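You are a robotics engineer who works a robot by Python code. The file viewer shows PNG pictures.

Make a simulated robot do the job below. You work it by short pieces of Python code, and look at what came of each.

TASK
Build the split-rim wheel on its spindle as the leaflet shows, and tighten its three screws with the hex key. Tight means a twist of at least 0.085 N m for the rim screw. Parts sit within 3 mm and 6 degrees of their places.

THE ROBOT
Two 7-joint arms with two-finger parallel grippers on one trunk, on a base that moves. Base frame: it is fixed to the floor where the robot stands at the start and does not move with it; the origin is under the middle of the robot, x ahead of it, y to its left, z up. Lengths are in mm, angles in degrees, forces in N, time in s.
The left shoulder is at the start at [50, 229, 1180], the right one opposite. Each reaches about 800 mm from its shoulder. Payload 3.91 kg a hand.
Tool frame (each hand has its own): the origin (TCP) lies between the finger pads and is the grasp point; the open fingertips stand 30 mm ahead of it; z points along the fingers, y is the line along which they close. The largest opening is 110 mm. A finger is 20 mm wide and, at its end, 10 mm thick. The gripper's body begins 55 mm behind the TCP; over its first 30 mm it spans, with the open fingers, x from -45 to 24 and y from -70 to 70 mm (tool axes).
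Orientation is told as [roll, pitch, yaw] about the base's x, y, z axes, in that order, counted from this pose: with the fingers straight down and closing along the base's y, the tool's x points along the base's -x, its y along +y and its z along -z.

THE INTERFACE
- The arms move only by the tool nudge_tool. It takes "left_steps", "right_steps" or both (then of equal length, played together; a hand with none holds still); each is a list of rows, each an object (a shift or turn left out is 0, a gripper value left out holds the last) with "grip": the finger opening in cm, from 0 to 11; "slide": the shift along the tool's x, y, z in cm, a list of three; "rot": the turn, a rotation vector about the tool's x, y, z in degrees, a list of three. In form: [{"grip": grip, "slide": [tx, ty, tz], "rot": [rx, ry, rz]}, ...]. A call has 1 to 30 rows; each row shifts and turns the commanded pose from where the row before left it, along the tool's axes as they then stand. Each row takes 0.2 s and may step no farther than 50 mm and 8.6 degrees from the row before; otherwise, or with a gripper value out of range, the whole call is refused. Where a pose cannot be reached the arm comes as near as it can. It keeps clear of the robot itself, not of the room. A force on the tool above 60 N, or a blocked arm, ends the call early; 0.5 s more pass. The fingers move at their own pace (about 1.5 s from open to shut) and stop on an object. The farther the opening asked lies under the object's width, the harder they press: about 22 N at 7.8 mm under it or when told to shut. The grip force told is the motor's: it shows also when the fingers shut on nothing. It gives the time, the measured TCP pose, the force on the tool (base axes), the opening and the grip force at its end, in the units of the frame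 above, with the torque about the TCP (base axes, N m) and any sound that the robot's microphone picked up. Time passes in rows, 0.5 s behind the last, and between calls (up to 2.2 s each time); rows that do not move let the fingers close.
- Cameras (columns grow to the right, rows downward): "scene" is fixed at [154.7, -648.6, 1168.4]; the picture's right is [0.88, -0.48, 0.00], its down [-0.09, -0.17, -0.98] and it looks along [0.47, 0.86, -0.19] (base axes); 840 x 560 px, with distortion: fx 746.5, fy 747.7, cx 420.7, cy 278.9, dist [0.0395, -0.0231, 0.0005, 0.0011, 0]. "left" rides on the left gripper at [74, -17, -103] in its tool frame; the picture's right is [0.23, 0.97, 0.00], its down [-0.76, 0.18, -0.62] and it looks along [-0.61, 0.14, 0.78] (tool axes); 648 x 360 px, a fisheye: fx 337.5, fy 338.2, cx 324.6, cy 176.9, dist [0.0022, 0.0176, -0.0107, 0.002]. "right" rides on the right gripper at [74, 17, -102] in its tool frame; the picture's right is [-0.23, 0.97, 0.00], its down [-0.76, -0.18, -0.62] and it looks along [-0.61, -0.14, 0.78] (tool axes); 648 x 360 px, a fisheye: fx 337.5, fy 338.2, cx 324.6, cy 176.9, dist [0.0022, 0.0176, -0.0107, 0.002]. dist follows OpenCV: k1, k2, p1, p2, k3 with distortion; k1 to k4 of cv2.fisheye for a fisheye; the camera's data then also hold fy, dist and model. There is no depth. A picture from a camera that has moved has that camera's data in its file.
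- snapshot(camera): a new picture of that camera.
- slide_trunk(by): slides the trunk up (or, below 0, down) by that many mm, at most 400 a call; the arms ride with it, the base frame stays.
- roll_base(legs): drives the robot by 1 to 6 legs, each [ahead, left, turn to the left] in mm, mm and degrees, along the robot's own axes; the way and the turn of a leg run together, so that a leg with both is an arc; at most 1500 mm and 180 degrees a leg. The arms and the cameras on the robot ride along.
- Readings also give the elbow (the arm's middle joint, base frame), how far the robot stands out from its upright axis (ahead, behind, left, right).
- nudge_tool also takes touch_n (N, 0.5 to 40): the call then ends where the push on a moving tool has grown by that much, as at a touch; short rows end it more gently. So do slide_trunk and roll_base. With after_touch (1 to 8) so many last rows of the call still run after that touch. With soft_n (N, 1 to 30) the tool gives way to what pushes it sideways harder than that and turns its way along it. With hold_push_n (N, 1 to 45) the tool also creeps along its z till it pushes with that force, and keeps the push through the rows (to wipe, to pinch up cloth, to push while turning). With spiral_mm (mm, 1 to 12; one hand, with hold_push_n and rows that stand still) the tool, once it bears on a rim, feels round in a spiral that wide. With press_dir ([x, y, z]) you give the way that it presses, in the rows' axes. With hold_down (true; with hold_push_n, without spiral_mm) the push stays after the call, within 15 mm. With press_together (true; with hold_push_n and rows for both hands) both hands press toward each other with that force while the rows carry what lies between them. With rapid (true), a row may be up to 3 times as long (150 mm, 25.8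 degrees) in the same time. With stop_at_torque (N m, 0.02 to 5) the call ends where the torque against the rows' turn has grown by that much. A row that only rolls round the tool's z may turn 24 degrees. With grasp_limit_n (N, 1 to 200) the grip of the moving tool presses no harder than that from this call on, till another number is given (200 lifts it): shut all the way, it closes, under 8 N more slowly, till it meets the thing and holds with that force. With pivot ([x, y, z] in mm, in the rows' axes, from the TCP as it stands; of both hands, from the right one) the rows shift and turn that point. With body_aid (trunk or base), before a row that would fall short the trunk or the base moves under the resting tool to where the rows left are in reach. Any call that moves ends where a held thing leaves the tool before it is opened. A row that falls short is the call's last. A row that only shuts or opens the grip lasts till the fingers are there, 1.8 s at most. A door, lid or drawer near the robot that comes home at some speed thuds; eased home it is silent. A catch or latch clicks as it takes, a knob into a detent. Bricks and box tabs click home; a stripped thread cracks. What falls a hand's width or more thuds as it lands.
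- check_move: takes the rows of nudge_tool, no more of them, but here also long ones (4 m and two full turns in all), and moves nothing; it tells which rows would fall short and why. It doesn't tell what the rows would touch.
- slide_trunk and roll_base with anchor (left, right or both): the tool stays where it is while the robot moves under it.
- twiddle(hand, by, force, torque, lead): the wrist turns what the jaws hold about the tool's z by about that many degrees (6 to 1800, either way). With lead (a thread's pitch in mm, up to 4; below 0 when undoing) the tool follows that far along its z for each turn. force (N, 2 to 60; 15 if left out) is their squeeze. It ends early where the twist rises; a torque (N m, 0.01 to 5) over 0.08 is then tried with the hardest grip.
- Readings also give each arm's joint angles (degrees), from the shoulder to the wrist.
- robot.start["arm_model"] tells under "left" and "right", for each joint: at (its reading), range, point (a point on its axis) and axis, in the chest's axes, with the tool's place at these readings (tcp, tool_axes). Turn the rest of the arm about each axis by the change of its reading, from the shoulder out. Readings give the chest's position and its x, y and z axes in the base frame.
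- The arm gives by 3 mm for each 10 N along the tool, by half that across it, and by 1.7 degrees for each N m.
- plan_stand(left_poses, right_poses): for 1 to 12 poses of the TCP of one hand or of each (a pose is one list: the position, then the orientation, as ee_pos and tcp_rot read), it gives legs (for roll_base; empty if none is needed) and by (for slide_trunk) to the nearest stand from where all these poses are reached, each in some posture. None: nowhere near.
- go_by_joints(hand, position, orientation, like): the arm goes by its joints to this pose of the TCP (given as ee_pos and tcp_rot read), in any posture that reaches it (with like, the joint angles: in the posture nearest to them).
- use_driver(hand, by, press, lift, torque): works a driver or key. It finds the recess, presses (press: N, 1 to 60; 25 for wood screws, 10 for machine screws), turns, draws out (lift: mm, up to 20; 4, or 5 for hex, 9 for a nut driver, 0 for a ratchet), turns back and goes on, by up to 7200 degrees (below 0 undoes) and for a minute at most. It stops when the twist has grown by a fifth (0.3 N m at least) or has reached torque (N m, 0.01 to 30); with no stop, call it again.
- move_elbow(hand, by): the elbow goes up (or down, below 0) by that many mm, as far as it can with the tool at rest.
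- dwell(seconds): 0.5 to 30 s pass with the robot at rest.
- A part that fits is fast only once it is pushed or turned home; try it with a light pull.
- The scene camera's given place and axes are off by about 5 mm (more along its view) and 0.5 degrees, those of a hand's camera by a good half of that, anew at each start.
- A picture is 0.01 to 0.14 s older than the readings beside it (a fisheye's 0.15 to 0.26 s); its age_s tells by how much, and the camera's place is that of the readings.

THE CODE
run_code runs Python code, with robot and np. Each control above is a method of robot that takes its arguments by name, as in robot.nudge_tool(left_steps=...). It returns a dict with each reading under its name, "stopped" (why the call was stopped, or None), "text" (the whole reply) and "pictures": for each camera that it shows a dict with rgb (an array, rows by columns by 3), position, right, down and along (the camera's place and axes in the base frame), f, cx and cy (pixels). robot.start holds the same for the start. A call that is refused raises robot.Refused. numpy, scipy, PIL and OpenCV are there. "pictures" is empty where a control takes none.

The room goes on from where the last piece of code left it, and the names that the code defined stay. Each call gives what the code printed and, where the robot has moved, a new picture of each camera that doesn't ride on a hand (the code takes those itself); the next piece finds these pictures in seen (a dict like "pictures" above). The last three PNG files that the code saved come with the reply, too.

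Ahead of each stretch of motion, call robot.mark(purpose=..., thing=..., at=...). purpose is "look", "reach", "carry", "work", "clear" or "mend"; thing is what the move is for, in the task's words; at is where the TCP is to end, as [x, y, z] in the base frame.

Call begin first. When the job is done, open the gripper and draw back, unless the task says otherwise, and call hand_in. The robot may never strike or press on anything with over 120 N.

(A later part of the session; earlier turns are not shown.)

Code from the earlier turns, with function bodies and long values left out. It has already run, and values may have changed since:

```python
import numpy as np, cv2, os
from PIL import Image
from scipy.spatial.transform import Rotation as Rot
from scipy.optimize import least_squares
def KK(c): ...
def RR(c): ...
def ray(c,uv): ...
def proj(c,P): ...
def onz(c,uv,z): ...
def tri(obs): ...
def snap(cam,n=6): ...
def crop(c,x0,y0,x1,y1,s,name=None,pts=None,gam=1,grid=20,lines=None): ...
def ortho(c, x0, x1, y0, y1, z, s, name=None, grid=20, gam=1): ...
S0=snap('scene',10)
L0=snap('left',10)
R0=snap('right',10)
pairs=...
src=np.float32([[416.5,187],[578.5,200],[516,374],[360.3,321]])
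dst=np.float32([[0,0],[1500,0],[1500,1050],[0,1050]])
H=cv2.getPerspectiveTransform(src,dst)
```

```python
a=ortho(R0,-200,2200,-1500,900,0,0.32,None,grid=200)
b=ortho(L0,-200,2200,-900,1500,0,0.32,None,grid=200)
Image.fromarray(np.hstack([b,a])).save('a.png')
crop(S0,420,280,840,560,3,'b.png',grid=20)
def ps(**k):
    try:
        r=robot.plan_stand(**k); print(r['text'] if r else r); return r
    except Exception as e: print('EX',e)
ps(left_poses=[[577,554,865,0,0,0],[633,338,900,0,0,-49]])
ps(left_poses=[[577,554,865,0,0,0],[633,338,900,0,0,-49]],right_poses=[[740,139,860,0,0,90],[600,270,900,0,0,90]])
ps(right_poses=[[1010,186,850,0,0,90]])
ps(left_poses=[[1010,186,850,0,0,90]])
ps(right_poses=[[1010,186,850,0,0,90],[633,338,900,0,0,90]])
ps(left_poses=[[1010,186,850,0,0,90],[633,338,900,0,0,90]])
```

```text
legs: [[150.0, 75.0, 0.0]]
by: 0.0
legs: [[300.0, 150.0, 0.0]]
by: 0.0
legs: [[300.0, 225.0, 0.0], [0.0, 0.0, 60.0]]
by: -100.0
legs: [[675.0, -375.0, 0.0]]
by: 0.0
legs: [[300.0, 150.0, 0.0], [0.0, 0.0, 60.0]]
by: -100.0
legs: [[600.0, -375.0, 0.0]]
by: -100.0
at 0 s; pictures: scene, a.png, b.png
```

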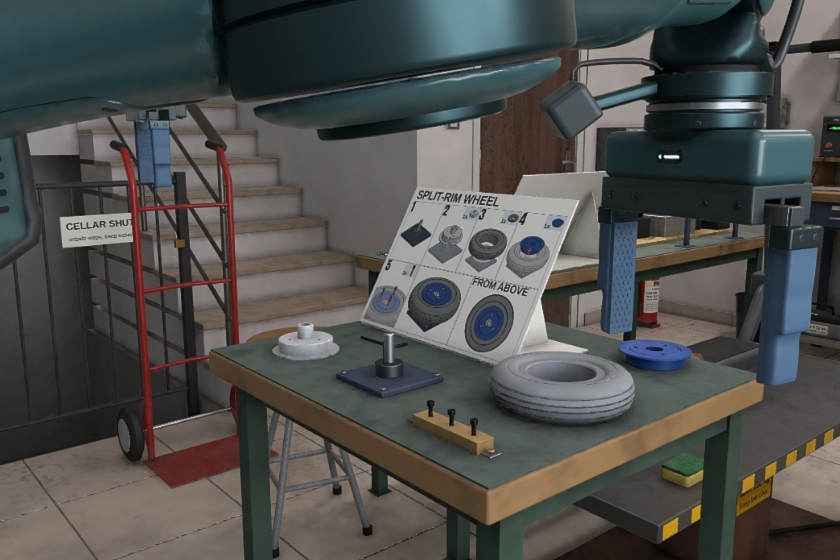

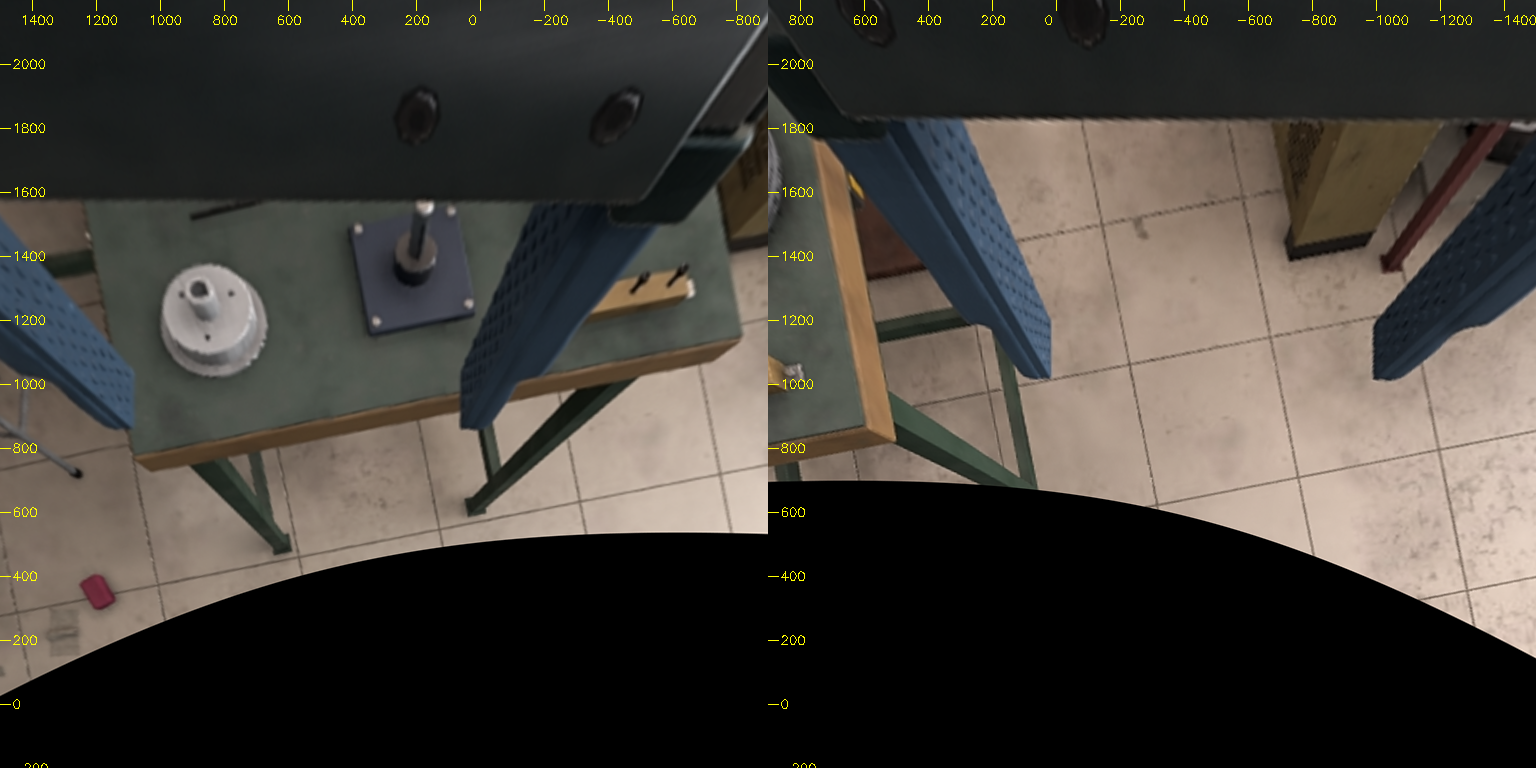

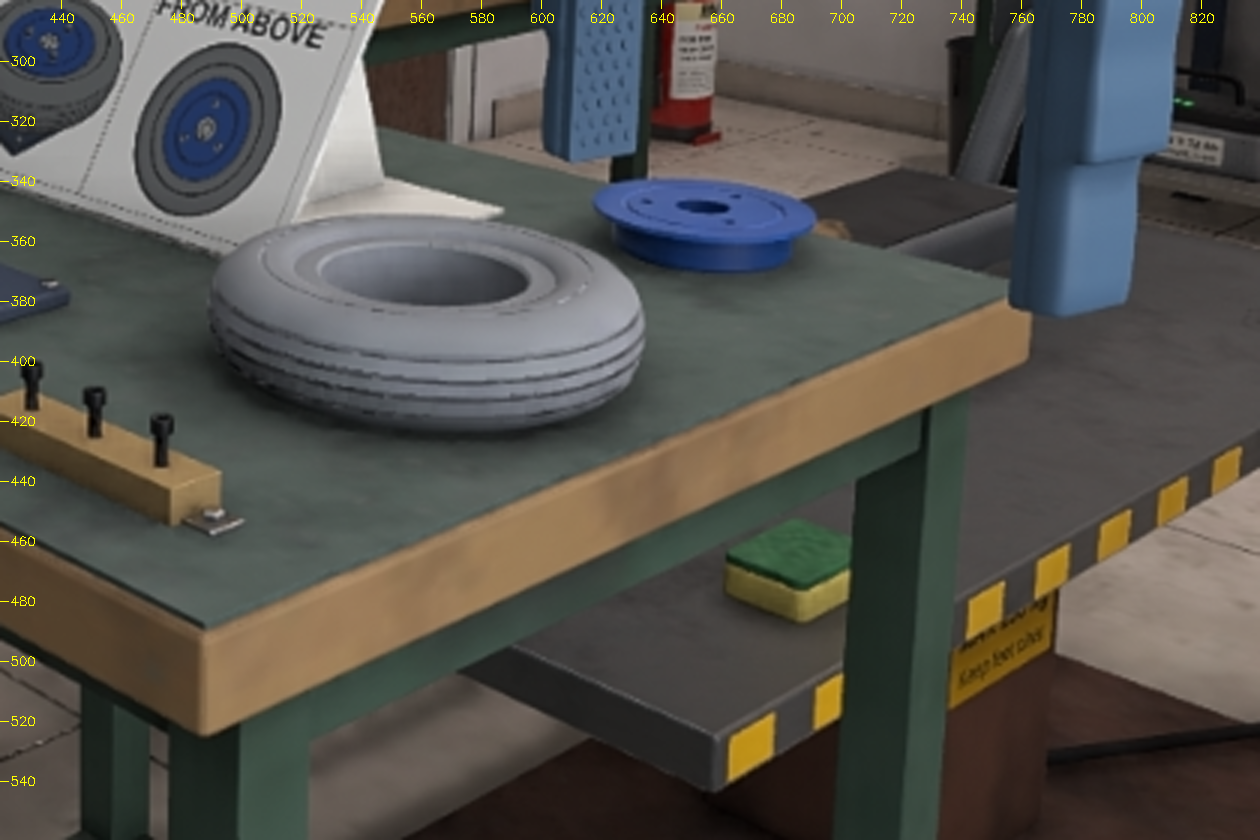

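```python
TH=np.radians(11.1); U=np.array([np.cos(TH),np.sin(TH),0]); V=np.array([-np.sin(TH),np.cos(TH),0]); O=np.array([568,-33,0.])
def uv(p): d=np.array([p[0],p[1],0])-O; return np.round([d@U,d@V])
import time
for x,y in [(800,338),(850,338),(900,338),(950,338),(1000,338),(1050,338),(900,450),(950,500),(1000,250),(1050,200)]:
    t=time.time()
    r=robot.plan_stand(right_poses=[[x,y,850,0,0,30]],left_poses=[[633,338,900,0,0,0]])
    print(x,y,r.get('legs'),r.get('by'), uv(r['legs'][0]) if r.get('legs') else None, round(time.time()-t,1))
for x,y in [(800,338),(850,338),(900,338),(950,338)]:
    r=robot.plan_stand(right_poses=[[x,y-150,850,0,0,10]],left_poses=[[x-50,y+150,850,0,0,10]])
    print('both',x,y,r.get('legs'),r.get('by'), uv(r['legs'][0]) if r.get('legs') else None)
```

```text
800 338 [[300.0, 300.0, 0.0], [0.0, 0.0, 15.0]] 0.0 [-199.  378.] 0.3
850 338 [[300.0, 225.0, 0.0], [0.0, 0.0, 30.0]] -100.0 [-213.  305.] 0.3
900 338 [[300.0, 300.0, 0.0], [0.0, 0.0, 30.0]] -100.0 [-199.  378.] 0.3
950 338 [[300.0, 150.0, 0.0], [0.0, 0.0, 60.0]] -100.0 [-228.  231.] 0.3
1000 338 [[300.0, 150.0, 0.0], [0.0, 0.0, 60.0]] -100.0 [-228.  231.] 0.3
1050 338 None None None 0.2
900 450 [[300.0, 300.0, 0.0], [0.0, 0.0, 30.0]] -100.0 [-199.  378.] 0.4
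950 500 None None None 0.3
1000 250 [[300.0, 150.0, 0.0], [0.0, 0.0, 60.0]] -100.0 [-228.  231.] 0.4
1050 200 [[300.0, 150.0, 0.0], [0.0, 0.0, 60.0]] -100.0 [-228.  231.] 0.3
both 800 338 [[300.0, 225.0, 0.0]] -100.0 [-213.  305.]
both 850 338 [[300.0, 300.0, 0.0]] -100.0 [-199.  378.]
both 900 338 [[300.0, 300.0, 0.0]] -100.0 [-199.  378.]
both 950 338 None None None
at 0 s; pictures: scene
```

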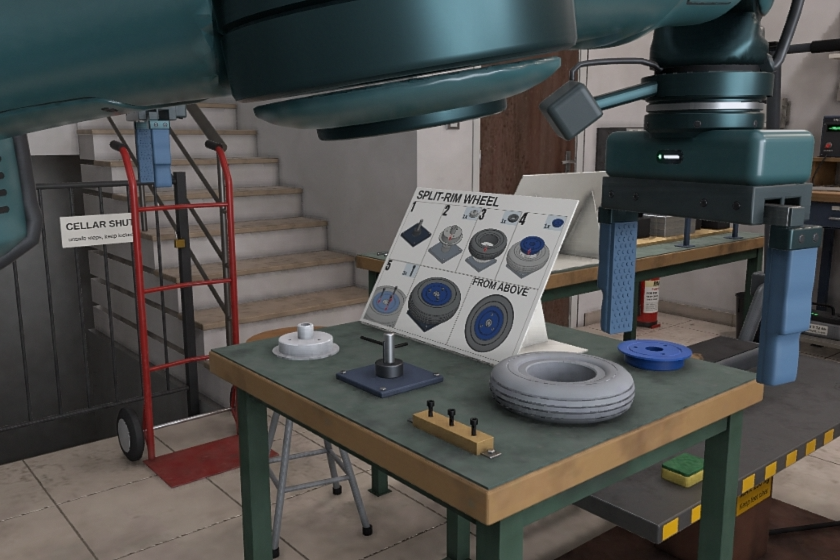

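```python
AM=robot.start['arm_model']
R00=np.diag([-1.,1,-1])
def Rm(rpy): return Rot.from_euler('xyz',rpy,degrees=True).as_matrix()@R00
def rpy(R): return Rot.from_matrix(R@R00.T).as_euler('xyz',degrees=True)
def fk(h,q):
    m=AM[h]; R=np.eye(3); t=np.zeros(3); pts=[]
    for i in range(7):
        a=np.array(m['axis'][i]); a=a/np.linalg.norm(a); p=np.array(m['point'][i])
        pts.append(R@p+t)
        Ri=Rot.from_rotvec(a*np.radians(q[i]-m['at'][i])).as_matrix()
        t=t+R@(p-Ri@p); R=R@Ri
    return R@np.array(m['tcp'])+t, R@np.array(m['tool_axes']).T, np.array(pts)
def Rz(a): return Rot.from_euler('z',a,degrees=True).as_matrix()
def ik(h,P,R,stand,q0=None):
    # stand = x,y,heading,chest z
    Rc=Rz(stand[2]); c=np.array([stand[0],stand[1],stand[3]])
    Pl=Rc.T@(np.array(P)-c); Rl=Rc.T@R
    rg=np.array(AM[h]['range']); q0=np.array(AM[h]['at'] if q0 is None else q0,float)
    mid=rg.mean(1); half=(rg[:,1]-rg[:,0])/2
    def f(q):
        p,Rr,_=fk(h,q)
        return np.r_[p-Pl,300*Rot.from_matrix(Rr@Rl.T).as_rotvec(),0.3*((q-mid)/half)**3,0.002*(q-q0)]
    s=least_squares(f,np.clip(q0,rg[:,0]+1,rg[:,1]-1),bounds=(rg[:,0],rg[:,1]))
    e=np.linalg.norm(s.fun[:6]); el=Rc@fk(h,s.x)[2][3]+c
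    return s.x.round(),round(e,1),el.round()
for st in [(280,170,40,1130),(290,190,45,1130),(290,170,50,1130),(260,200,20,1130)]:
    print(st,uv(st))
    for h,n,P,o in [('left','white',(577,554,850),(0,0,30)),('left','wplace',(633,338,920),(0,0,-19)),('left','key',(696,560,830),(0,0,101)),('left','key',(696,560,830),(0,0,-79)),
        ('right','tyre',(760,90,850),(0,0,-40)),('right','tyre',(760,90,850),(0,0,140)),('right','tplace',(633,265,930),(0,0,0)),('right','blue',(1000,180,850),(0,0,90)),('right','blue',(1030,160,850),(0,0,10)),('right','bplace',(633,300,930),(0,0,10)),
        ('right','screw',(612,66,860),(0,0,10)),('right','screw',(596,146,860),(0,0,10)),('right','drive',(633,338,1000),(0,0,40))]:
        print('  ',h,n,o,*ik(h,P,Rm(o),st))
```

```text
(280, 170, 40, 1130) [-244.  255.]
   left white (0, 0, 30) [-66. 147.  48. 107. 103. -52.  53.] 70.6 [ 262.  658. 1227.]
   left wplace (0, 0, -19) [-66. 147.  68. 123. 101. -57.  26.] 174.4 [ 264.  656. 1233.]
   left key (0, 0, 101) [-66. 147.  49. 102. 105. -47. 119.] 167.9 [ 262.  658. 1227.]
   left key (0, 0, -79) [-66. 147.  49. 101. 105. -47. -61.] 167.9 [ 262.  658. 1227.]
   right tyre (0, 0, -40) [ 70.  88. -88. 126.  78. -75. 119.] 0.0 [ 687. -191. 1119.]
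   right tyre (0, 0, 140) [ 70.  88. -89. 126.  78. -75. -61.] 0.0 [ 687. -191. 1120.]
   right tplace (0, 0, 0) [ 96.  48. -98. 131.  90. -84. 122.] 0.0 [7.750e+02 1.000e+00 1.149e+03]
   right blue (0, 0, 90) [ 79.  50. -88.  53.  88. -81. -47.] 0.0 [ 771.   -9. 1089.]
   right blue (0, 0, 10) [ 79.  46. -86.  40.  88. -81.  24.] 0.0 [ 773.   11. 1086.]
   right bplace (0, 0, 10) [ 96.  42. -99. 124.  91. -84. 112.] 0.0 [ 775.   37. 1153.]
   right screw (0, 0, 10) [ 116.   93. -143.  144.   72.  -77.   83.] 47.9 [ 666. -210. 1113.]
   right screw (0, 0, 10) [ 116.   54. -144.  144.   75.  -59.  116.] 28.2 [ 760.  -46. 1199.]
   right drive (0, 0, 40) [107.  35. -97. 116. 104. -86.  80.] 0.0 [ 764.   68. 1205.]
(290, 190, 45, 1130) [-230.  272.]
   left white (0, 0, 30) [-66. 147.  51. 111. 101. -52.  54.] 98.5 [ 230.  675. 1228.]
   left wplace (0, 0, -19) [-66. 147.  70. 127. 101. -55.  25.] 204.5 [ 232.  672. 1234.]
   left key (0, 0, 101) [-66. 147.  52. 106. 103. -46. 120.] 196.4 [ 230.  674. 1228.]
   left key (0, 0, -79) [-66. 147.  52. 106. 103. -46. -60.] 196.4 [ 230.  674. 1228.]
   right tyre (0, 0, -40) [ 68. 101. -91. 131.  78. -70. 117.] 0.0 [ 680. -180. 1145.]
   right tyre (0, 0, 140) [ 65. 101. -88. 131.  78. -70. -62.] 0.0 [ 680. -179. 1147.]
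   right tplace (0, 0, 0) [ 94.  58. -97. 139.  89. -86. 126.] 0.0 [ 793.   12. 1141.]
   right blue (0, 0, 90) [ 77.  64. -88.  66.  89. -79. -43.] 0.0 [ 784.  -22. 1097.]
   right blue (0, 0, 10) [ 77.  62. -87.  55.  89. -80.  29.] 0.0 [ 787.   -9. 1094.]
   right bplace (0, 0, 10) [ 96.  51. -98. 133.  90. -85. 117.] 0.0 [ 797.   50. 1147.]
   right screw (0, 0, 10) [ 110.  117. -136.  144.   69.  -83.   67.] 68.5 [ 606. -218. 1072.]
   right screw (0, 0, 10) [ 114.   67. -146.  144.   73.  -64.  110.] 59.5 [ 775.  -47. 1167.]
   right drive (0, 0, 40) [108.  44. -97. 125. 104. -87.  85.] 0.0 [ 789.   81. 1201.]
(290, 170, 50, 1130) [-234.  253.]
   left white (0, 0, 30) [-66. 147.  52. 111. 101. -51.  48.] 124.2 [ 188.  647. 1228.]
   left wplace (0, 0, -19) [-66. 147.  70. 127. 101. -54.  20.] 219.0 [ 190.  645. 1234.]
   left key (0, 0, 101) [-66. 147.  54. 107. 103. -46. 116.] 225.4 [ 189.  647. 1228.]
   left key (0, 0, -79) [-66. 147.  54. 107. 103. -46. -64.] 225.4 [ 189.  647. 1228.]
   right tyre (0, 0, -40) [ 68. 106. -92. 133.  77. -69. 120.] 0.0 [ 692. -180. 1154.]
   right tyre (0, 0, 140) [ 64. 106. -89. 133.  78. -67. -60.] 0.0 [ 694. -178. 1159.]
   right tplace (0, 0, 0) [ 94.  61. -97. 140.  89. -87. 129.] 0.0 [ 805.   19. 1139.]
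   right blue (0, 0, 90) [ 76.  70. -87.  69.  89. -78. -41.] 0.0 [ 793.  -30. 1101.]
   right blue (0, 0, 10) [ 76.  68. -86.  60.  90. -79.  31.] 0.0 [ 796.  -20. 1098.]
   right bplace (0, 0, 10) [ 95.  54. -98. 134.  90. -85. 120.] 0.0 [ 808.   57. 1144.]
   right screw (0, 0, 10) [ 108.  120. -135.  144.   68.  -83.   69.] 76.1 [ 622. -217. 1072.]
   right screw (0, 0, 10) [ 113.   69. -146.  144.   73.  -65.  113.] 64.5 [ 792.  -34. 1161.]
   right drive (0, 0, 40) [108.  47. -97. 126. 103. -88.  87.] 0.0 [ 800.   88. 1197.]
(260, 200, 20, 1130) [-257.  288.]
   left white (0, 0, 30) [-63. 141.  37. 111. 100. -51.  69.] 0.0 [ 381.  685. 1227.]
   left wplace (0, 0, -19) [-66. 147.  64. 119. 102. -61.  41.] 95.6 [ 411.  662. 1232.]
   left key (0, 0, 101) [-66. 147.  39.  94. 111. -48. 126.] 59.8 [ 409.  667. 1224.]
   left key (0, 0, -79) [-66. 147.  39.  94. 111. -48. -54.] 59.8 [ 409.  667. 1224.]
   right tyre (0, 0, -40) [ 78.  59. -92. 107.  81. -80. 109.] 0.0 [ 636. -178. 1094.]
   right tyre (0, 0, 140) [ 81.  59. -95. 107.  81. -79. -71.] 0.0 [ 637. -178. 1099.]
   right tplace (0, 0, 0) [ 97.  29. -99. 115.  93. -82. 106.] 0.0 [ 693.  -27. 1159.]
   right blue (0, 0, 90) [ 80.   7. -59.   7.  60. -81. -70.] 29.6 [ 681.   88. 1086.]
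   right blue (0, 0, 10) [ 80.   9. -59.   8.  59. -79.   7.] 49.6 [ 684.   75. 1087.]
   right bplace (0, 0, 10) [ 96.  22. -99. 109.  94. -82.  96.] 0.0 [ 695.    8. 1159.]
   right screw (0, 0, 10) [ 74.  72. -93. 140.  73. -82.  79.] 0.0 [ 589. -230. 1097.]
   right screw (0, 0, 10) [ 80.  52. -98. 136.  74. -83.  95.] 0.0 [ 656. -146. 1090.]
   right drive (0, 0, 40) [105.  16. -96. 100. 104. -86.  63.] 0.0 [ 684.   42. 1207.]
at 0 s; pictures: none, as the robot has not moved
```

```python
p=onz(S0,[(659,370)],800)[0]; d=p-S0['position']; d[2]=0; d/=np.linalg.norm(d); print('blue by drum foot',p+46*d, uv(p+46*d))
for z in (820,825,830):
    print(z,onz(S0,[(653.7,348.5)],z).round(),onz(R0,[(611.5,248.5)],z).round())
    for c,pts in ((S0,[(635,346.7),(664.7,345),(662.7,353.5)]),(R0,[(621.5,241.5),(608.5,256.5),(604.3,249.5)])):
        P=onz(c,pts,z); m=P.mean(0); print('   ',m.round(),np.linalg.norm(P-m,axis=1).round(1),np.degrees(np.arctan2(*(P-m)[:,1::-1].T)).round())
# leaflet top right corner: lies at v of the bottom right corner
b=onz(S0,[(516,374)],800)[0]; print(uv(b))
for px,vv in (((578.5,200),uv(b)[1]),((416.5,187),uv(onz(S0,[(360,321)],800)[0])[1])):
    d=ray(S0,px)[0]; t=(vv-(S0['position']-O)@V)/(d@V); P=S0['position']+t*d; print(P.round(),uv(P))
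qn=[85,50,-90,100,90,-85,60]
for st in [(285,175,42,1180),(290,185,45,1180),(290,185,45,1120)]:
    print(st,uv(st))
    for h,n,P,o in [('left','white',(577,554,850),(0,0,40)),('left','wplace',(633,338,920),(0,0,-9)),
        ('right','tyre',(760,90,850),(0,0,-40)),('right','tplace',(633,265,930),(0,0,0)),('right','blue',(1050,175,850),(0,0,10)),('right','blue',(1050,175,950),(0,0,10)),('right','bplace',(633,300,930),(0,0,10))]:
        print('  ',h,n,o,*ik(h,P,Rm(o),st,qn))
```

```text
blue by drum foot [1070.05829229  214.13414518  800.        ] [540. 146.]
820 [[1068.  226.  820.]] [[1057.  211.  820.]]
    [1069.  227.  820.] [30.4 31.5 30.3] [ 133.   12. -109.]
    [1060.  212.  820.] [30.8 30.1 30.3] [ 129.    8. -110.]
825 [[1055.  214.  825.]] [[1048.  203.  825.]]
    [1056.  214.  825.] [29.9 31.1 29.8] [ 133.   12. -109.]
    [1051.  205.  825.] [30.4 29.7 29.9] [ 129.    8. -110.]
830 [[1042.  201.  830.]] [[1039.  195.  830.]]
    [1043.  202.  830.] [29.5 30.6 29.4] [ 133.   12. -109.]
    [1042.  197.  830.] [29.9 29.3 29.5] [ 129.    8. -110.]
[309. 251.]
[ 957.  299. 1066.] [446. 251.]
[ 890.  731. 1063.] [463. 688.]
(285, 175, 42, 1180) [-238.  259.]
   left white (0, 0, 40) [ 75.  25. -95.  88.  77. -78.  63.] 0.0 [ 300.  650. 1105.]
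   left wplace (0, 0, -9) [ 85.  -4. -97.  87.  85. -83.  41.] 0.0 [ 425.  552. 1150.]
   right tyre (0, 0, -40) [ 56.  89. -86. 124.  72. -66. 121.] 0.0 [ 700. -176. 1166.]
   right tplace (0, 0, 0) [ 83.  51. -96. 132.  79. -85. 124.] 0.0 [ 783.    6. 1152.]
   right blue (0, 0, 10) [ 73.  38. -78.  21.  84. -78.  14.] 0.0 [ 775.   72. 1107.]
   right blue (0, 0, 10) [ 84.  46. -85.  36.  87. -87.  22.] 0.0 [ 785.   34. 1158.]
   right bplace (0, 0, 10) [ 85.  45. -97. 126.  81. -84. 114.] 0.0 [ 785.   43. 1157.]
(290, 185, 45, 1180) [-231.  267.]
   left white (0, 0, 40) [ 76.  21. -96.  87.  77. -78.  63.] 0.0 [ 300.  651. 1104.]
   left wplace (0, 0, -9) [ 84.  -8. -97.  85.  85. -83.  40.] 0.0 [ 423.  550. 1147.]
   right tyre (0, 0, -40) [ 56.  95. -89. 127.  71. -62. 121.] 0.0 [ 702. -166. 1186.]
   right tplace (0, 0, 0) [ 81.  57. -95. 137.  77. -85. 126.] 0.0 [ 793.   12. 1149.]
   right blue (0, 0, 10) [ 70.  50. -80.  37.  87. -77.  21.] 0.0 [ 790.   42. 1111.]
   right blue (0, 0, 10) [ 83.  56. -86.  47.  88. -86.  25.] 0.0 [ 795.   18. 1160.]
   right bplace (0, 0, 10) [ 84.  50. -96. 131.  79. -84. 117.] 0.0 [ 797.   50. 1154.]
(290, 185, 45, 1120) [-231.  267.]
   left white (0, 0, 40) [ 84.  22. -97.  91.  84. -81.  65.] 0.0 [ 299.  660. 1087.]
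   left wplace (0, 0, -9) [ 93.  -8. -95.  87.  94. -85.  40.] 0.0 [ 423.  552. 1137.]
   right tyre (0, 0, -40) [ 63. 101. -84. 132.  80. -71. 118.] 0.0 [ 682. -183. 1139.]
   right tplace (0, 0, 0) [ 96.  57. -96. 139.  91. -87. 126.] 0.0 [ 794.   12. 1136.]
   right blue (0, 0, 10) [ 78.  55. -84.  44.  88. -82.  24.] 0.0 [ 794.   24. 1081.]
   right blue (0, 0, 10) [ 92.  56. -90.  47.  89. -92.  26.] 0.0 [ 795.   16. 1127.]
   right bplace (0, 0, 10) [ 97.  50. -97. 133.  92. -86. 117.] 0.0 [ 797.   49. 1142.]
at 0 s; pictures: none, as the robot has not moved
```

```python
from scipy.ndimage import gaussian_filter1d
ST={'r':robot.start}
def upd(r,show=True):
    ST['r']=r
    if show: print(r['text'])
    return r
def pose(h):
    r=ST['r']; return np.array(r[h+'_ee_pos'],float),Rm(r[h+'_tcp_rot'])
def arc(dx,dy,th):
    t=np.radians(th)
    if abs(t)<1e-6: return [dx,dy,0]
    M=np.array([[np.sin(t),-(1-np.cos(t))],[1-np.cos(t),np.sin(t)]])/t
    a=np.linalg.solve(M,[dx,dy]); return [float(a[0]),float(a[1]),float(th)]
def dense(P0,R0,wps,v,w,rnd):
    Ps=[np.array(P0,float)]; Rs=[Rot.from_matrix(R0).as_quat()]; Pp,Rp=np.array(P0,float),R0
    for wp in wps:
        P=np.array(wp[0],float); R=wp[1] if np.ndim(wp[1])==2 else Rm(wp[1]); vv=wp[2] if len(wp)>2 else v
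        rv=Rot.from_matrix(Rp.T@R).as_rotvec()
        n=max(2,int(np.ceil(20*max(np.linalg.norm(P-Pp)/vv,np.degrees(np.linalg.norm(rv))/w))))
        for i in range(1,n+1):
            Ps.append(Pp+(P-Pp)*i/n); q=Rot.from_matrix(Rp@Rot.from_rotvec(rv*i/n).as_matrix()).as_quat()
            Rs.append(q if q@Rs[-1]>0 else -q)
        Pp,Rp=P,R
    X=np.c_[Ps,Rs]; k=int(rnd*20*2)
    X=np.r_[np.repeat(X[:1],k,0),X,np.repeat(X[-1:],k,0)]
    if k:
        ker=np.hanning(2*k+1); ker/=ker.sum()
        Xp=np.r_[np.repeat(X[:1],k,0),X,np.repeat(X[-1:],k,0)]
        X=np.stack([np.convolve(Xp[:,j],ker,'valid') for j in range(7)],1)
    return X
def mkrows(P0,R0,wps,grip=None,v=40,w=7.5,rnd=0.6,N=None,g0=None):
    X=dense(P0,R0,wps,v,w,rnd)
    if N is None: N=min(30,max(1,int(np.ceil((len(X)-1)/20))))
    rows=[]; Pp,Rp=np.array(P0,float),R0
    for i in range(1,N+1):
        s=(len(X)-1)*i/N; a=int(min(s,len(X)-2)); x=X[a]+(X[a+1]-X[a])*(s-a)
        P=x[:3]; R=Rot.from_quat(x[3:]).as_matrix()
        row={'slide':[float(t) for t in Rp.T@(P-Pp)/10],'rot':[float(t) for t in np.degrees(Rot.from_matrix(Rp.T@R).as_rotvec())]}
        if grip is not None: row['grip']=float(grip)
        rows.append(row); Pp,Rp=P,R
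    return rows
def plan(h,wps,**k): return mkrows(*pose(h),wps,**k)
def chk(h,rows):
    r=robot.check_move(**{h+'_steps':rows}); print(len(rows),'rows:',r['text']); return r
def do(h,rows,show=True,**k): return upd(robot.nudge_tool(**{h+'_steps':rows},**k),show)
def brief(h):
    r=ST['r']; print(h,r[h+'_ee_pos'],r[h+'_tcp_rot'],'F',r[h+'_contact_force'],'T',r[h+'_torque'],'w',r[h+'_grip_width'],r[h+'_gripper_force'],'q',r[h+'_joint angles'],'stop',r['stopped'])
def hs(h,n=6):
    c=snap(h,n); c['tcp'],c['Rt']=pose(h); c['hand']=h; c['w']=ST['r'][h+'_grip_width']; return c
L0['tcp'],L0['Rt']=pose('left'); R0['tcp'],R0['Rt']=pose('right'); L0['hand']='left'; R0['hand']='right'
leg=arc(285,185,45); print(leg)
robot.mark(purpose='reach',thing='white rim half',at=[577,554,838])
upd(robot.roll_base(legs=[leg]))
L1=hs('left'); R1=hs('right')
Image.fromarray(np.vstack([L1['rgb'],R1['rgb']])).resize((1296,1440),Image.BICUBIC).save('hands.png')
```

```text
[342.8462730702921, 63.471759775039814, 45.0]
clock: 2.6
left_ee_pos: [211.9, 712.7, 1135.6]
left_tcp_rot: [0.0, -0.2, 45.4]
left_contact_force: [0.0, -0.1, 0.4]
left_torque: [0.01, -0.01, 0.0]
left_grip_width: 110.2
left_gripper_force: 0.0
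left_joint angles: [16.0, 110.5, -1.6, 114.5, 114.3, -95.0, 22.5]
left_elbow: [-54.7, 579.8, 1287.2]
right_ee_pos: [883.6, 300.8, 1068.8]
right_tcp_rot: [0.1, -0.1, 45.2]
right_contact_force: [-0.2, 0.3, -0.6]
right_torque: [0.01, 0.02, 0.04]
right_grip_width: 110.0
right_gripper_force: 0.1
right_joint angles: [101.2, 56.6, -91.9, 86.6, 95.7, -97.9, 30.4]
right_elbow: [790.5, 18.6, 1216.3]
trunk travel left (down, up): [-400.0, 103.0]
robot x, y, heading: [285.9, 189.1, 45.5]
stands out: [546.0, 295.0, 588.0, 538.0]
chest position: [287.3, 187.3, 1179.6]
chest axes: [[0.703, 0.7112, 0.0004], [-0.7112, 0.703, 0.0004], [0.0, -0.0006, 1.0]]
at 3 s; pictures: scene, hands.png
```

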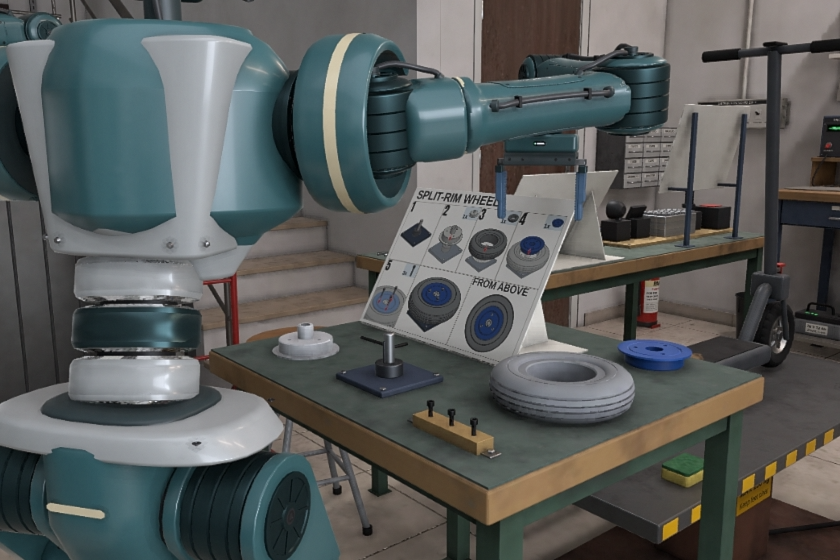

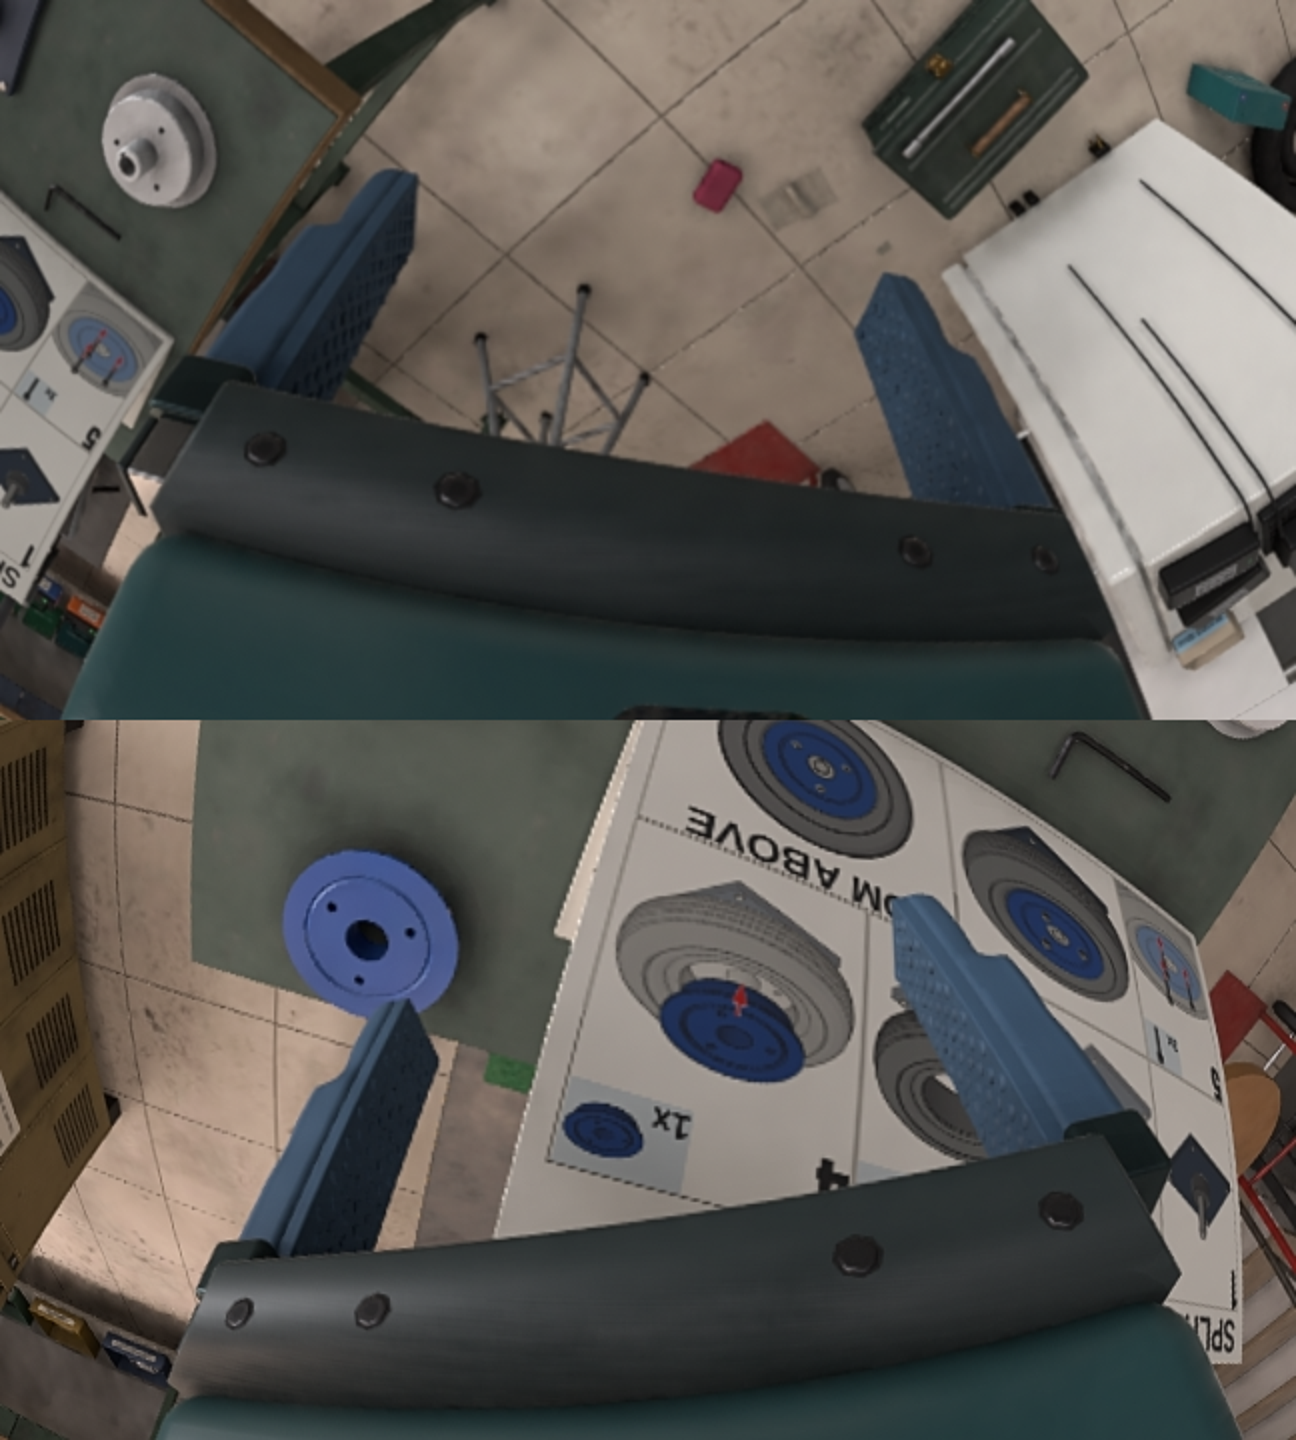

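```python
crop(R1,350,0,470,80,11,'a.png',grid=10)
crop(R1,130,55,240,160,10,'b.png',grid=10)
crop(L1,10,25,120,130,10,'c.png',grid=10)
```

```text
at 3 s; pictures: a.png, b.png, c.png
```

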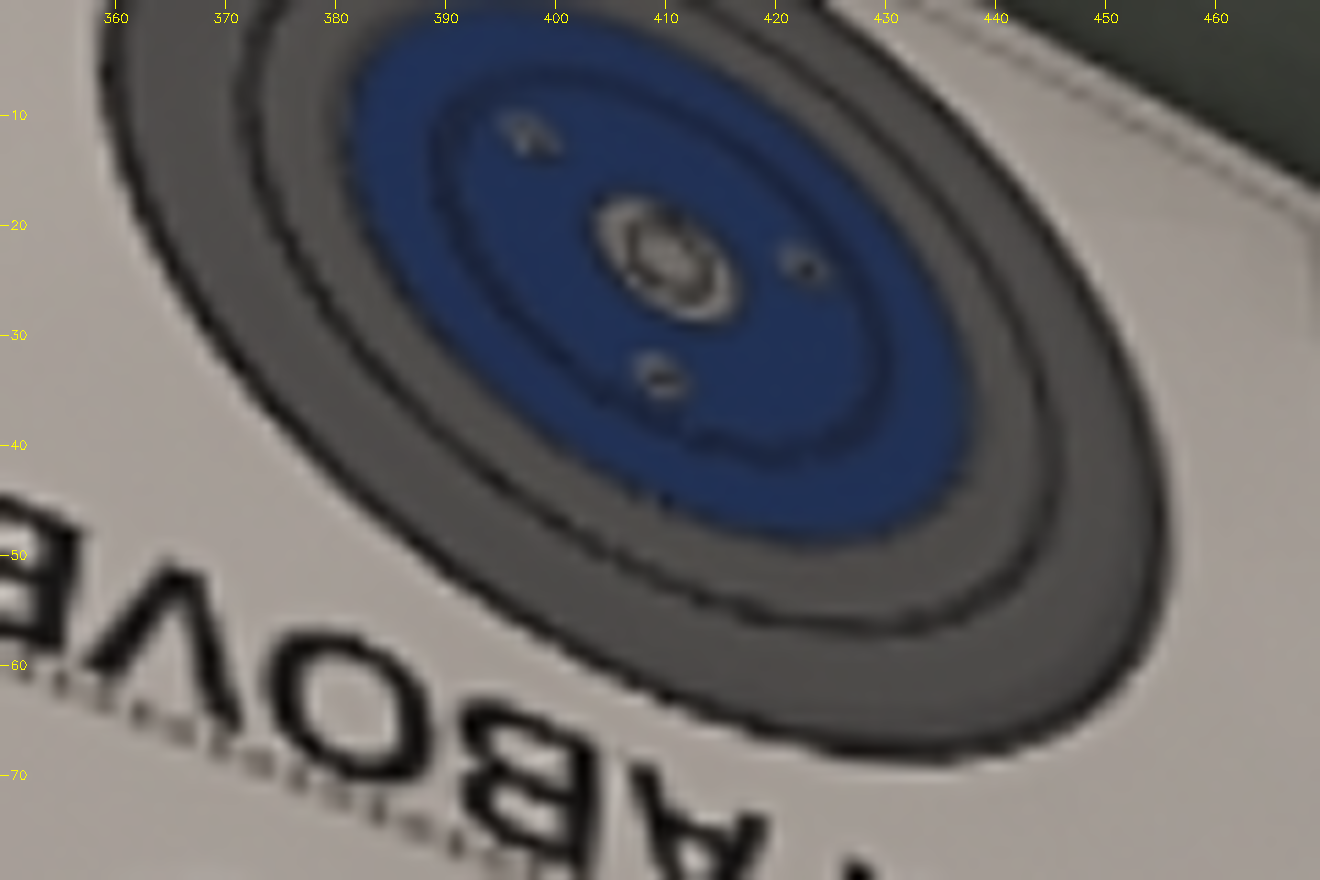

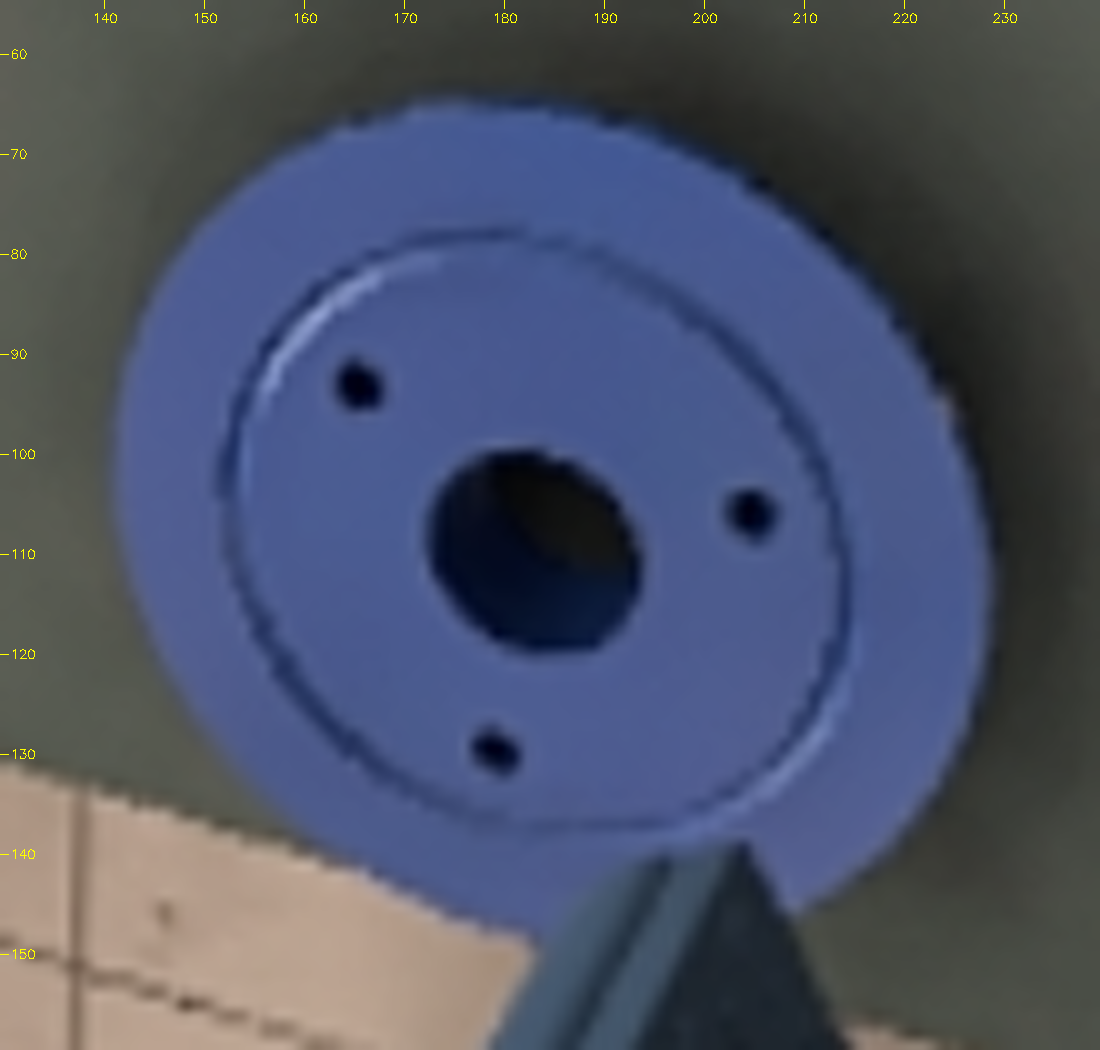

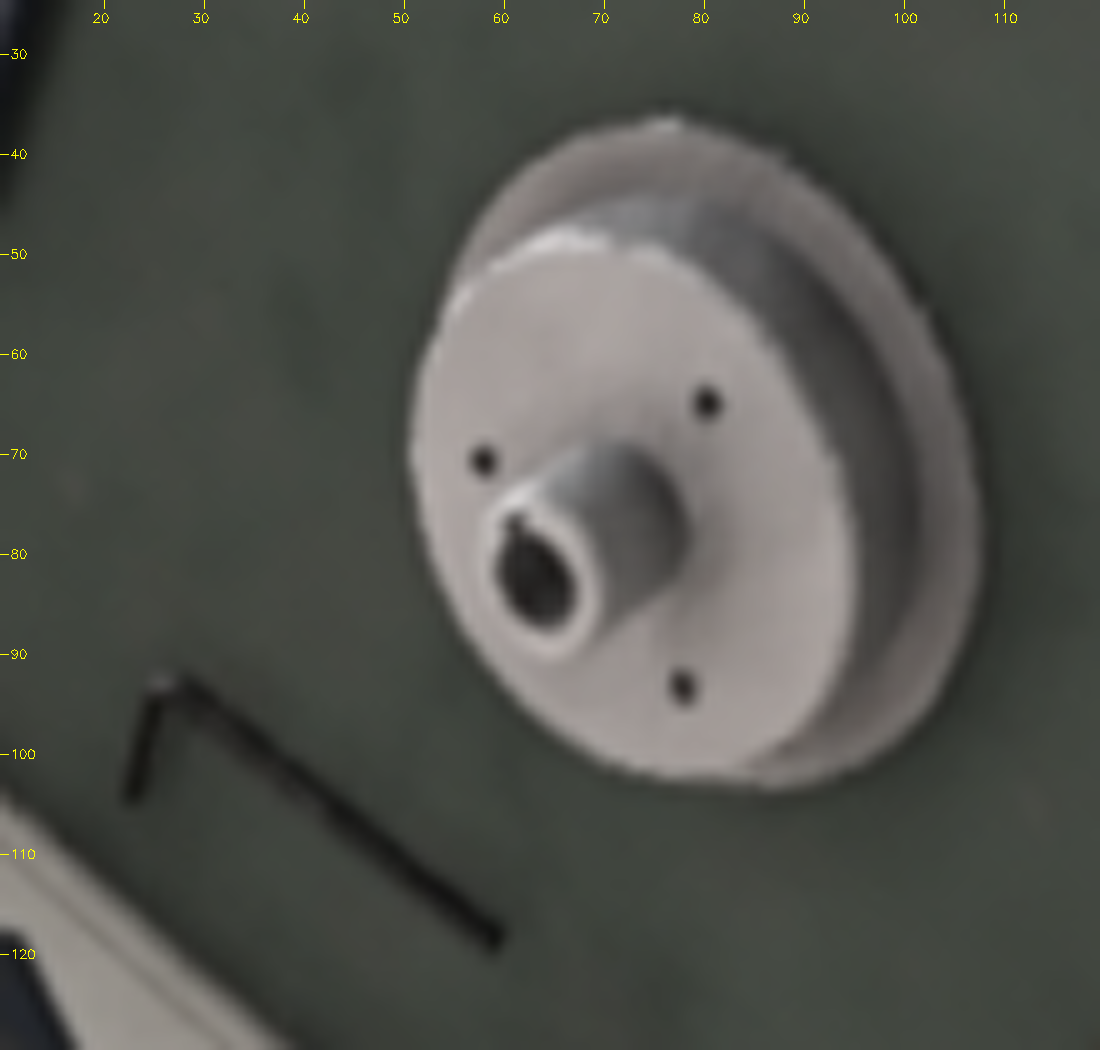

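```python
def stand():
    r=ST['r']; c=r['chest position']; a=r['chest axes'][0]
    return (c[0],c[1],np.degrees(np.arctan2(a[1],a[0])),c[2])
st=stand(); print(st)
for k,(a,b) in {'h1':((373.4,175),(80.3,65)),'h2':((350.6,193.8),(58,70.7)),'h3':((380.3,198.3),(78,93.3)),'top':((369.3,198.8),(63.5,82.5))}.items(): print(k,tri([(L0,a),(L1,b)]))
q1,e,el=ik('left',(577,554,940),Rm((0,0,55)),st,qn); print(q1,e,el)
q0=np.array(ST['r']['left_joint angles'])
for t in np.linspace(0,1,9):
    p,R,pts=fk('left',q0+(q1-q0)*t); c=np.array([st[0],st[1],st[3]])
    print((Rz(st[2])@p+c).round(),rpy(Rz(st[2])@R).round(),(Rz(st[2])@pts[3]+c).round())
rows=plan('left',[((577,554,940),(0,0,55))]); r=chk('left',rows); print({k:v for k,v in r.items() if k!='pictures'})
rows=plan('left',[((577,554,940),(0,0,55)),((577,554,838),(0,0,55)),((577,554,940),(0,0,55)),((633,338,940),(0,0,6)),((633,338,868),(0,0,6))],v=48,rnd=0.1); r=chk('left',rows)
```

```text
(287.3, 187.3, np.float64(45.3322161835921), 1179.6)
h1 (array([551.2, 556.2, 817.1]), [array([-0.1, -0.8]), array([-0.4,  0.6])])
h2 (array([596.2, 531.2, 817.9]), [array([-0.1, -1.1]), array([-0.6,  0.9])])
h3 (array([595.2, 583.3, 817.7]), [array([-0.1, -0.9]), array([-0.5,  0.8])])
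top (array([581.3, 556.6, 840.1]), [array([-0.1, -1.1]), array([-0.6,  0.9])])
[ 88.  22. -97.  92.  88. -83.  80.] 0.0 [ 299.  661. 1168.]
[ 213.  714. 1134.] [-0. -0. 45.] [ -55.  581. 1289.]
[ 223.  726. 1086.] [-10.   1.  55.] [ -60.  598. 1230.]
[ 257.  726. 1039.] [-17.   4.  60.] [ -43.  619. 1175.]
[310. 713. 999.] [-21.   9.  62.] [  -7.  642. 1132.]
[374. 688. 971.] [-23.  13.  62.] [  45.  662. 1104.]
[438. 653. 954.] [-21.  14.  60.] [ 107.  678. 1095.]
[494. 613. 944.] [-15.  13.  58.] [ 173.  685. 1104.]
[539. 578. 939.] [-8.  9. 57.] [ 238.  680. 1130.]
[573. 556. 936.] [ 1.  0. 55.] [ 297.  662. 1167.]
14 rows: left hand would fall short: row 11, 12, 13, 14 (row 11: joint 1, 2 at its end (1 is at the shoulder); short by 33.0 mm and 1.0 degrees; another posture of the arm reaches the last pose; with body_aid the robot looks for a place from which the rows are in reach)
{'stopped': None, 'text': 'left hand would fall short: row 11, 12, 13, 14 (row 11: joint 1, 2 at its end (1 is at the shoulder); short by 33.0 mm and 1.0 degrees; another posture of the arm reaches the last pose; with body_aid the robot looks for a place from which the rows are in reach)', 'left hand would fall short': 'row 11, 12, 13, 14 (row 11: joint 1, 2 at its end (1 is at the shoulder); short by 33.0 mm and 1.0 degrees; another posture of the arm reaches the last pose; with body_aid the robot looks for a place from which the rows are in reach)'}
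22 rows: left hand would fall short: row 8, 9, 10, 11, 12, 16, 17, 18, 19, 20, 21, 22 (row 8: joint 1, 2 at its end (1 is at the shoulder); short by 32.0 mm and 1.0 degrees; another posture of the arm reaches the last pose; with body_aid the robot looks for a place from which the rows are in reach)
at 3 s; pictures: scene
```

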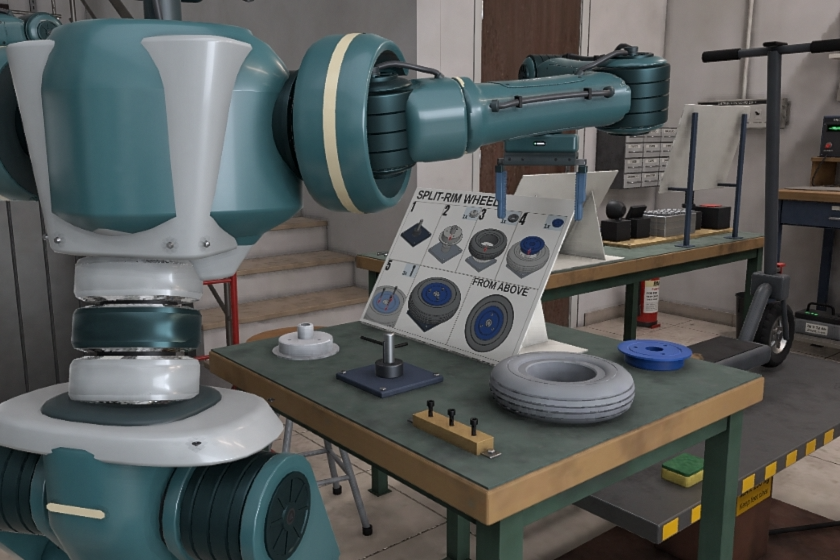

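```python
robot.mark(purpose='reach',thing='white rim half',at=[578,555,836])
upd(robot.go_by_joints(hand='left',position=[578,555,920],orientation=[0,0,55],like=[86,22,-97,92,86,-82,80]))
L2=hs('left')
crop(L2,0,0,648,360,2,'a.png',grid=40)
crop(L2,230,20,450,220,6,'b.png',grid=10)
```

```text
clock: 6.0
left_ee_pos: [578.8, 556.1, 920.3]
left_tcp_rot: [0.2, 0.1, 54.9]
left_contact_force: [-0.1, -0.6, -0.9]
left_torque: [0.01, -0.01, 0.03]
left_grip_width: 110.2
left_gripper_force: 0.1
left_joint angles: [83.6, 21.2, -94.0, 90.2, 84.1, -84.0, 79.0]
left_elbow: [301.7, 656.1, 1143.5]
right_ee_pos: [884.2, 301.0, 1068.6]
right_tcp_rot: [0.1, -0.1, 45.3]
right_contact_force: [0.1, -0.9, -0.3]
right_torque: [-0.01, -0.02, -0.03]
right_grip_width: 110.0
right_gripper_force: 0.0
right_joint angles: [101.3, 56.6, -91.8, 86.6, 95.8, -97.9, 30.4]
right_elbow: [790.6, 20.2, 1213.9]
trunk travel left (down, up): [-400.0, 103.0]
robot x, y, heading: [286.3, 189.5, 45.6]
stands out: [547.0, 295.0, 382.0, 538.0]
chest position: [287.1, 187.7, 1179.2]
chest axes: [[0.7027, 0.7115, 0.0], [-0.7115, 0.7027, 0.0001], [0.0001, 0.0, 1.0]]
at 6 s; pictures: scene, a.png, b.png
```

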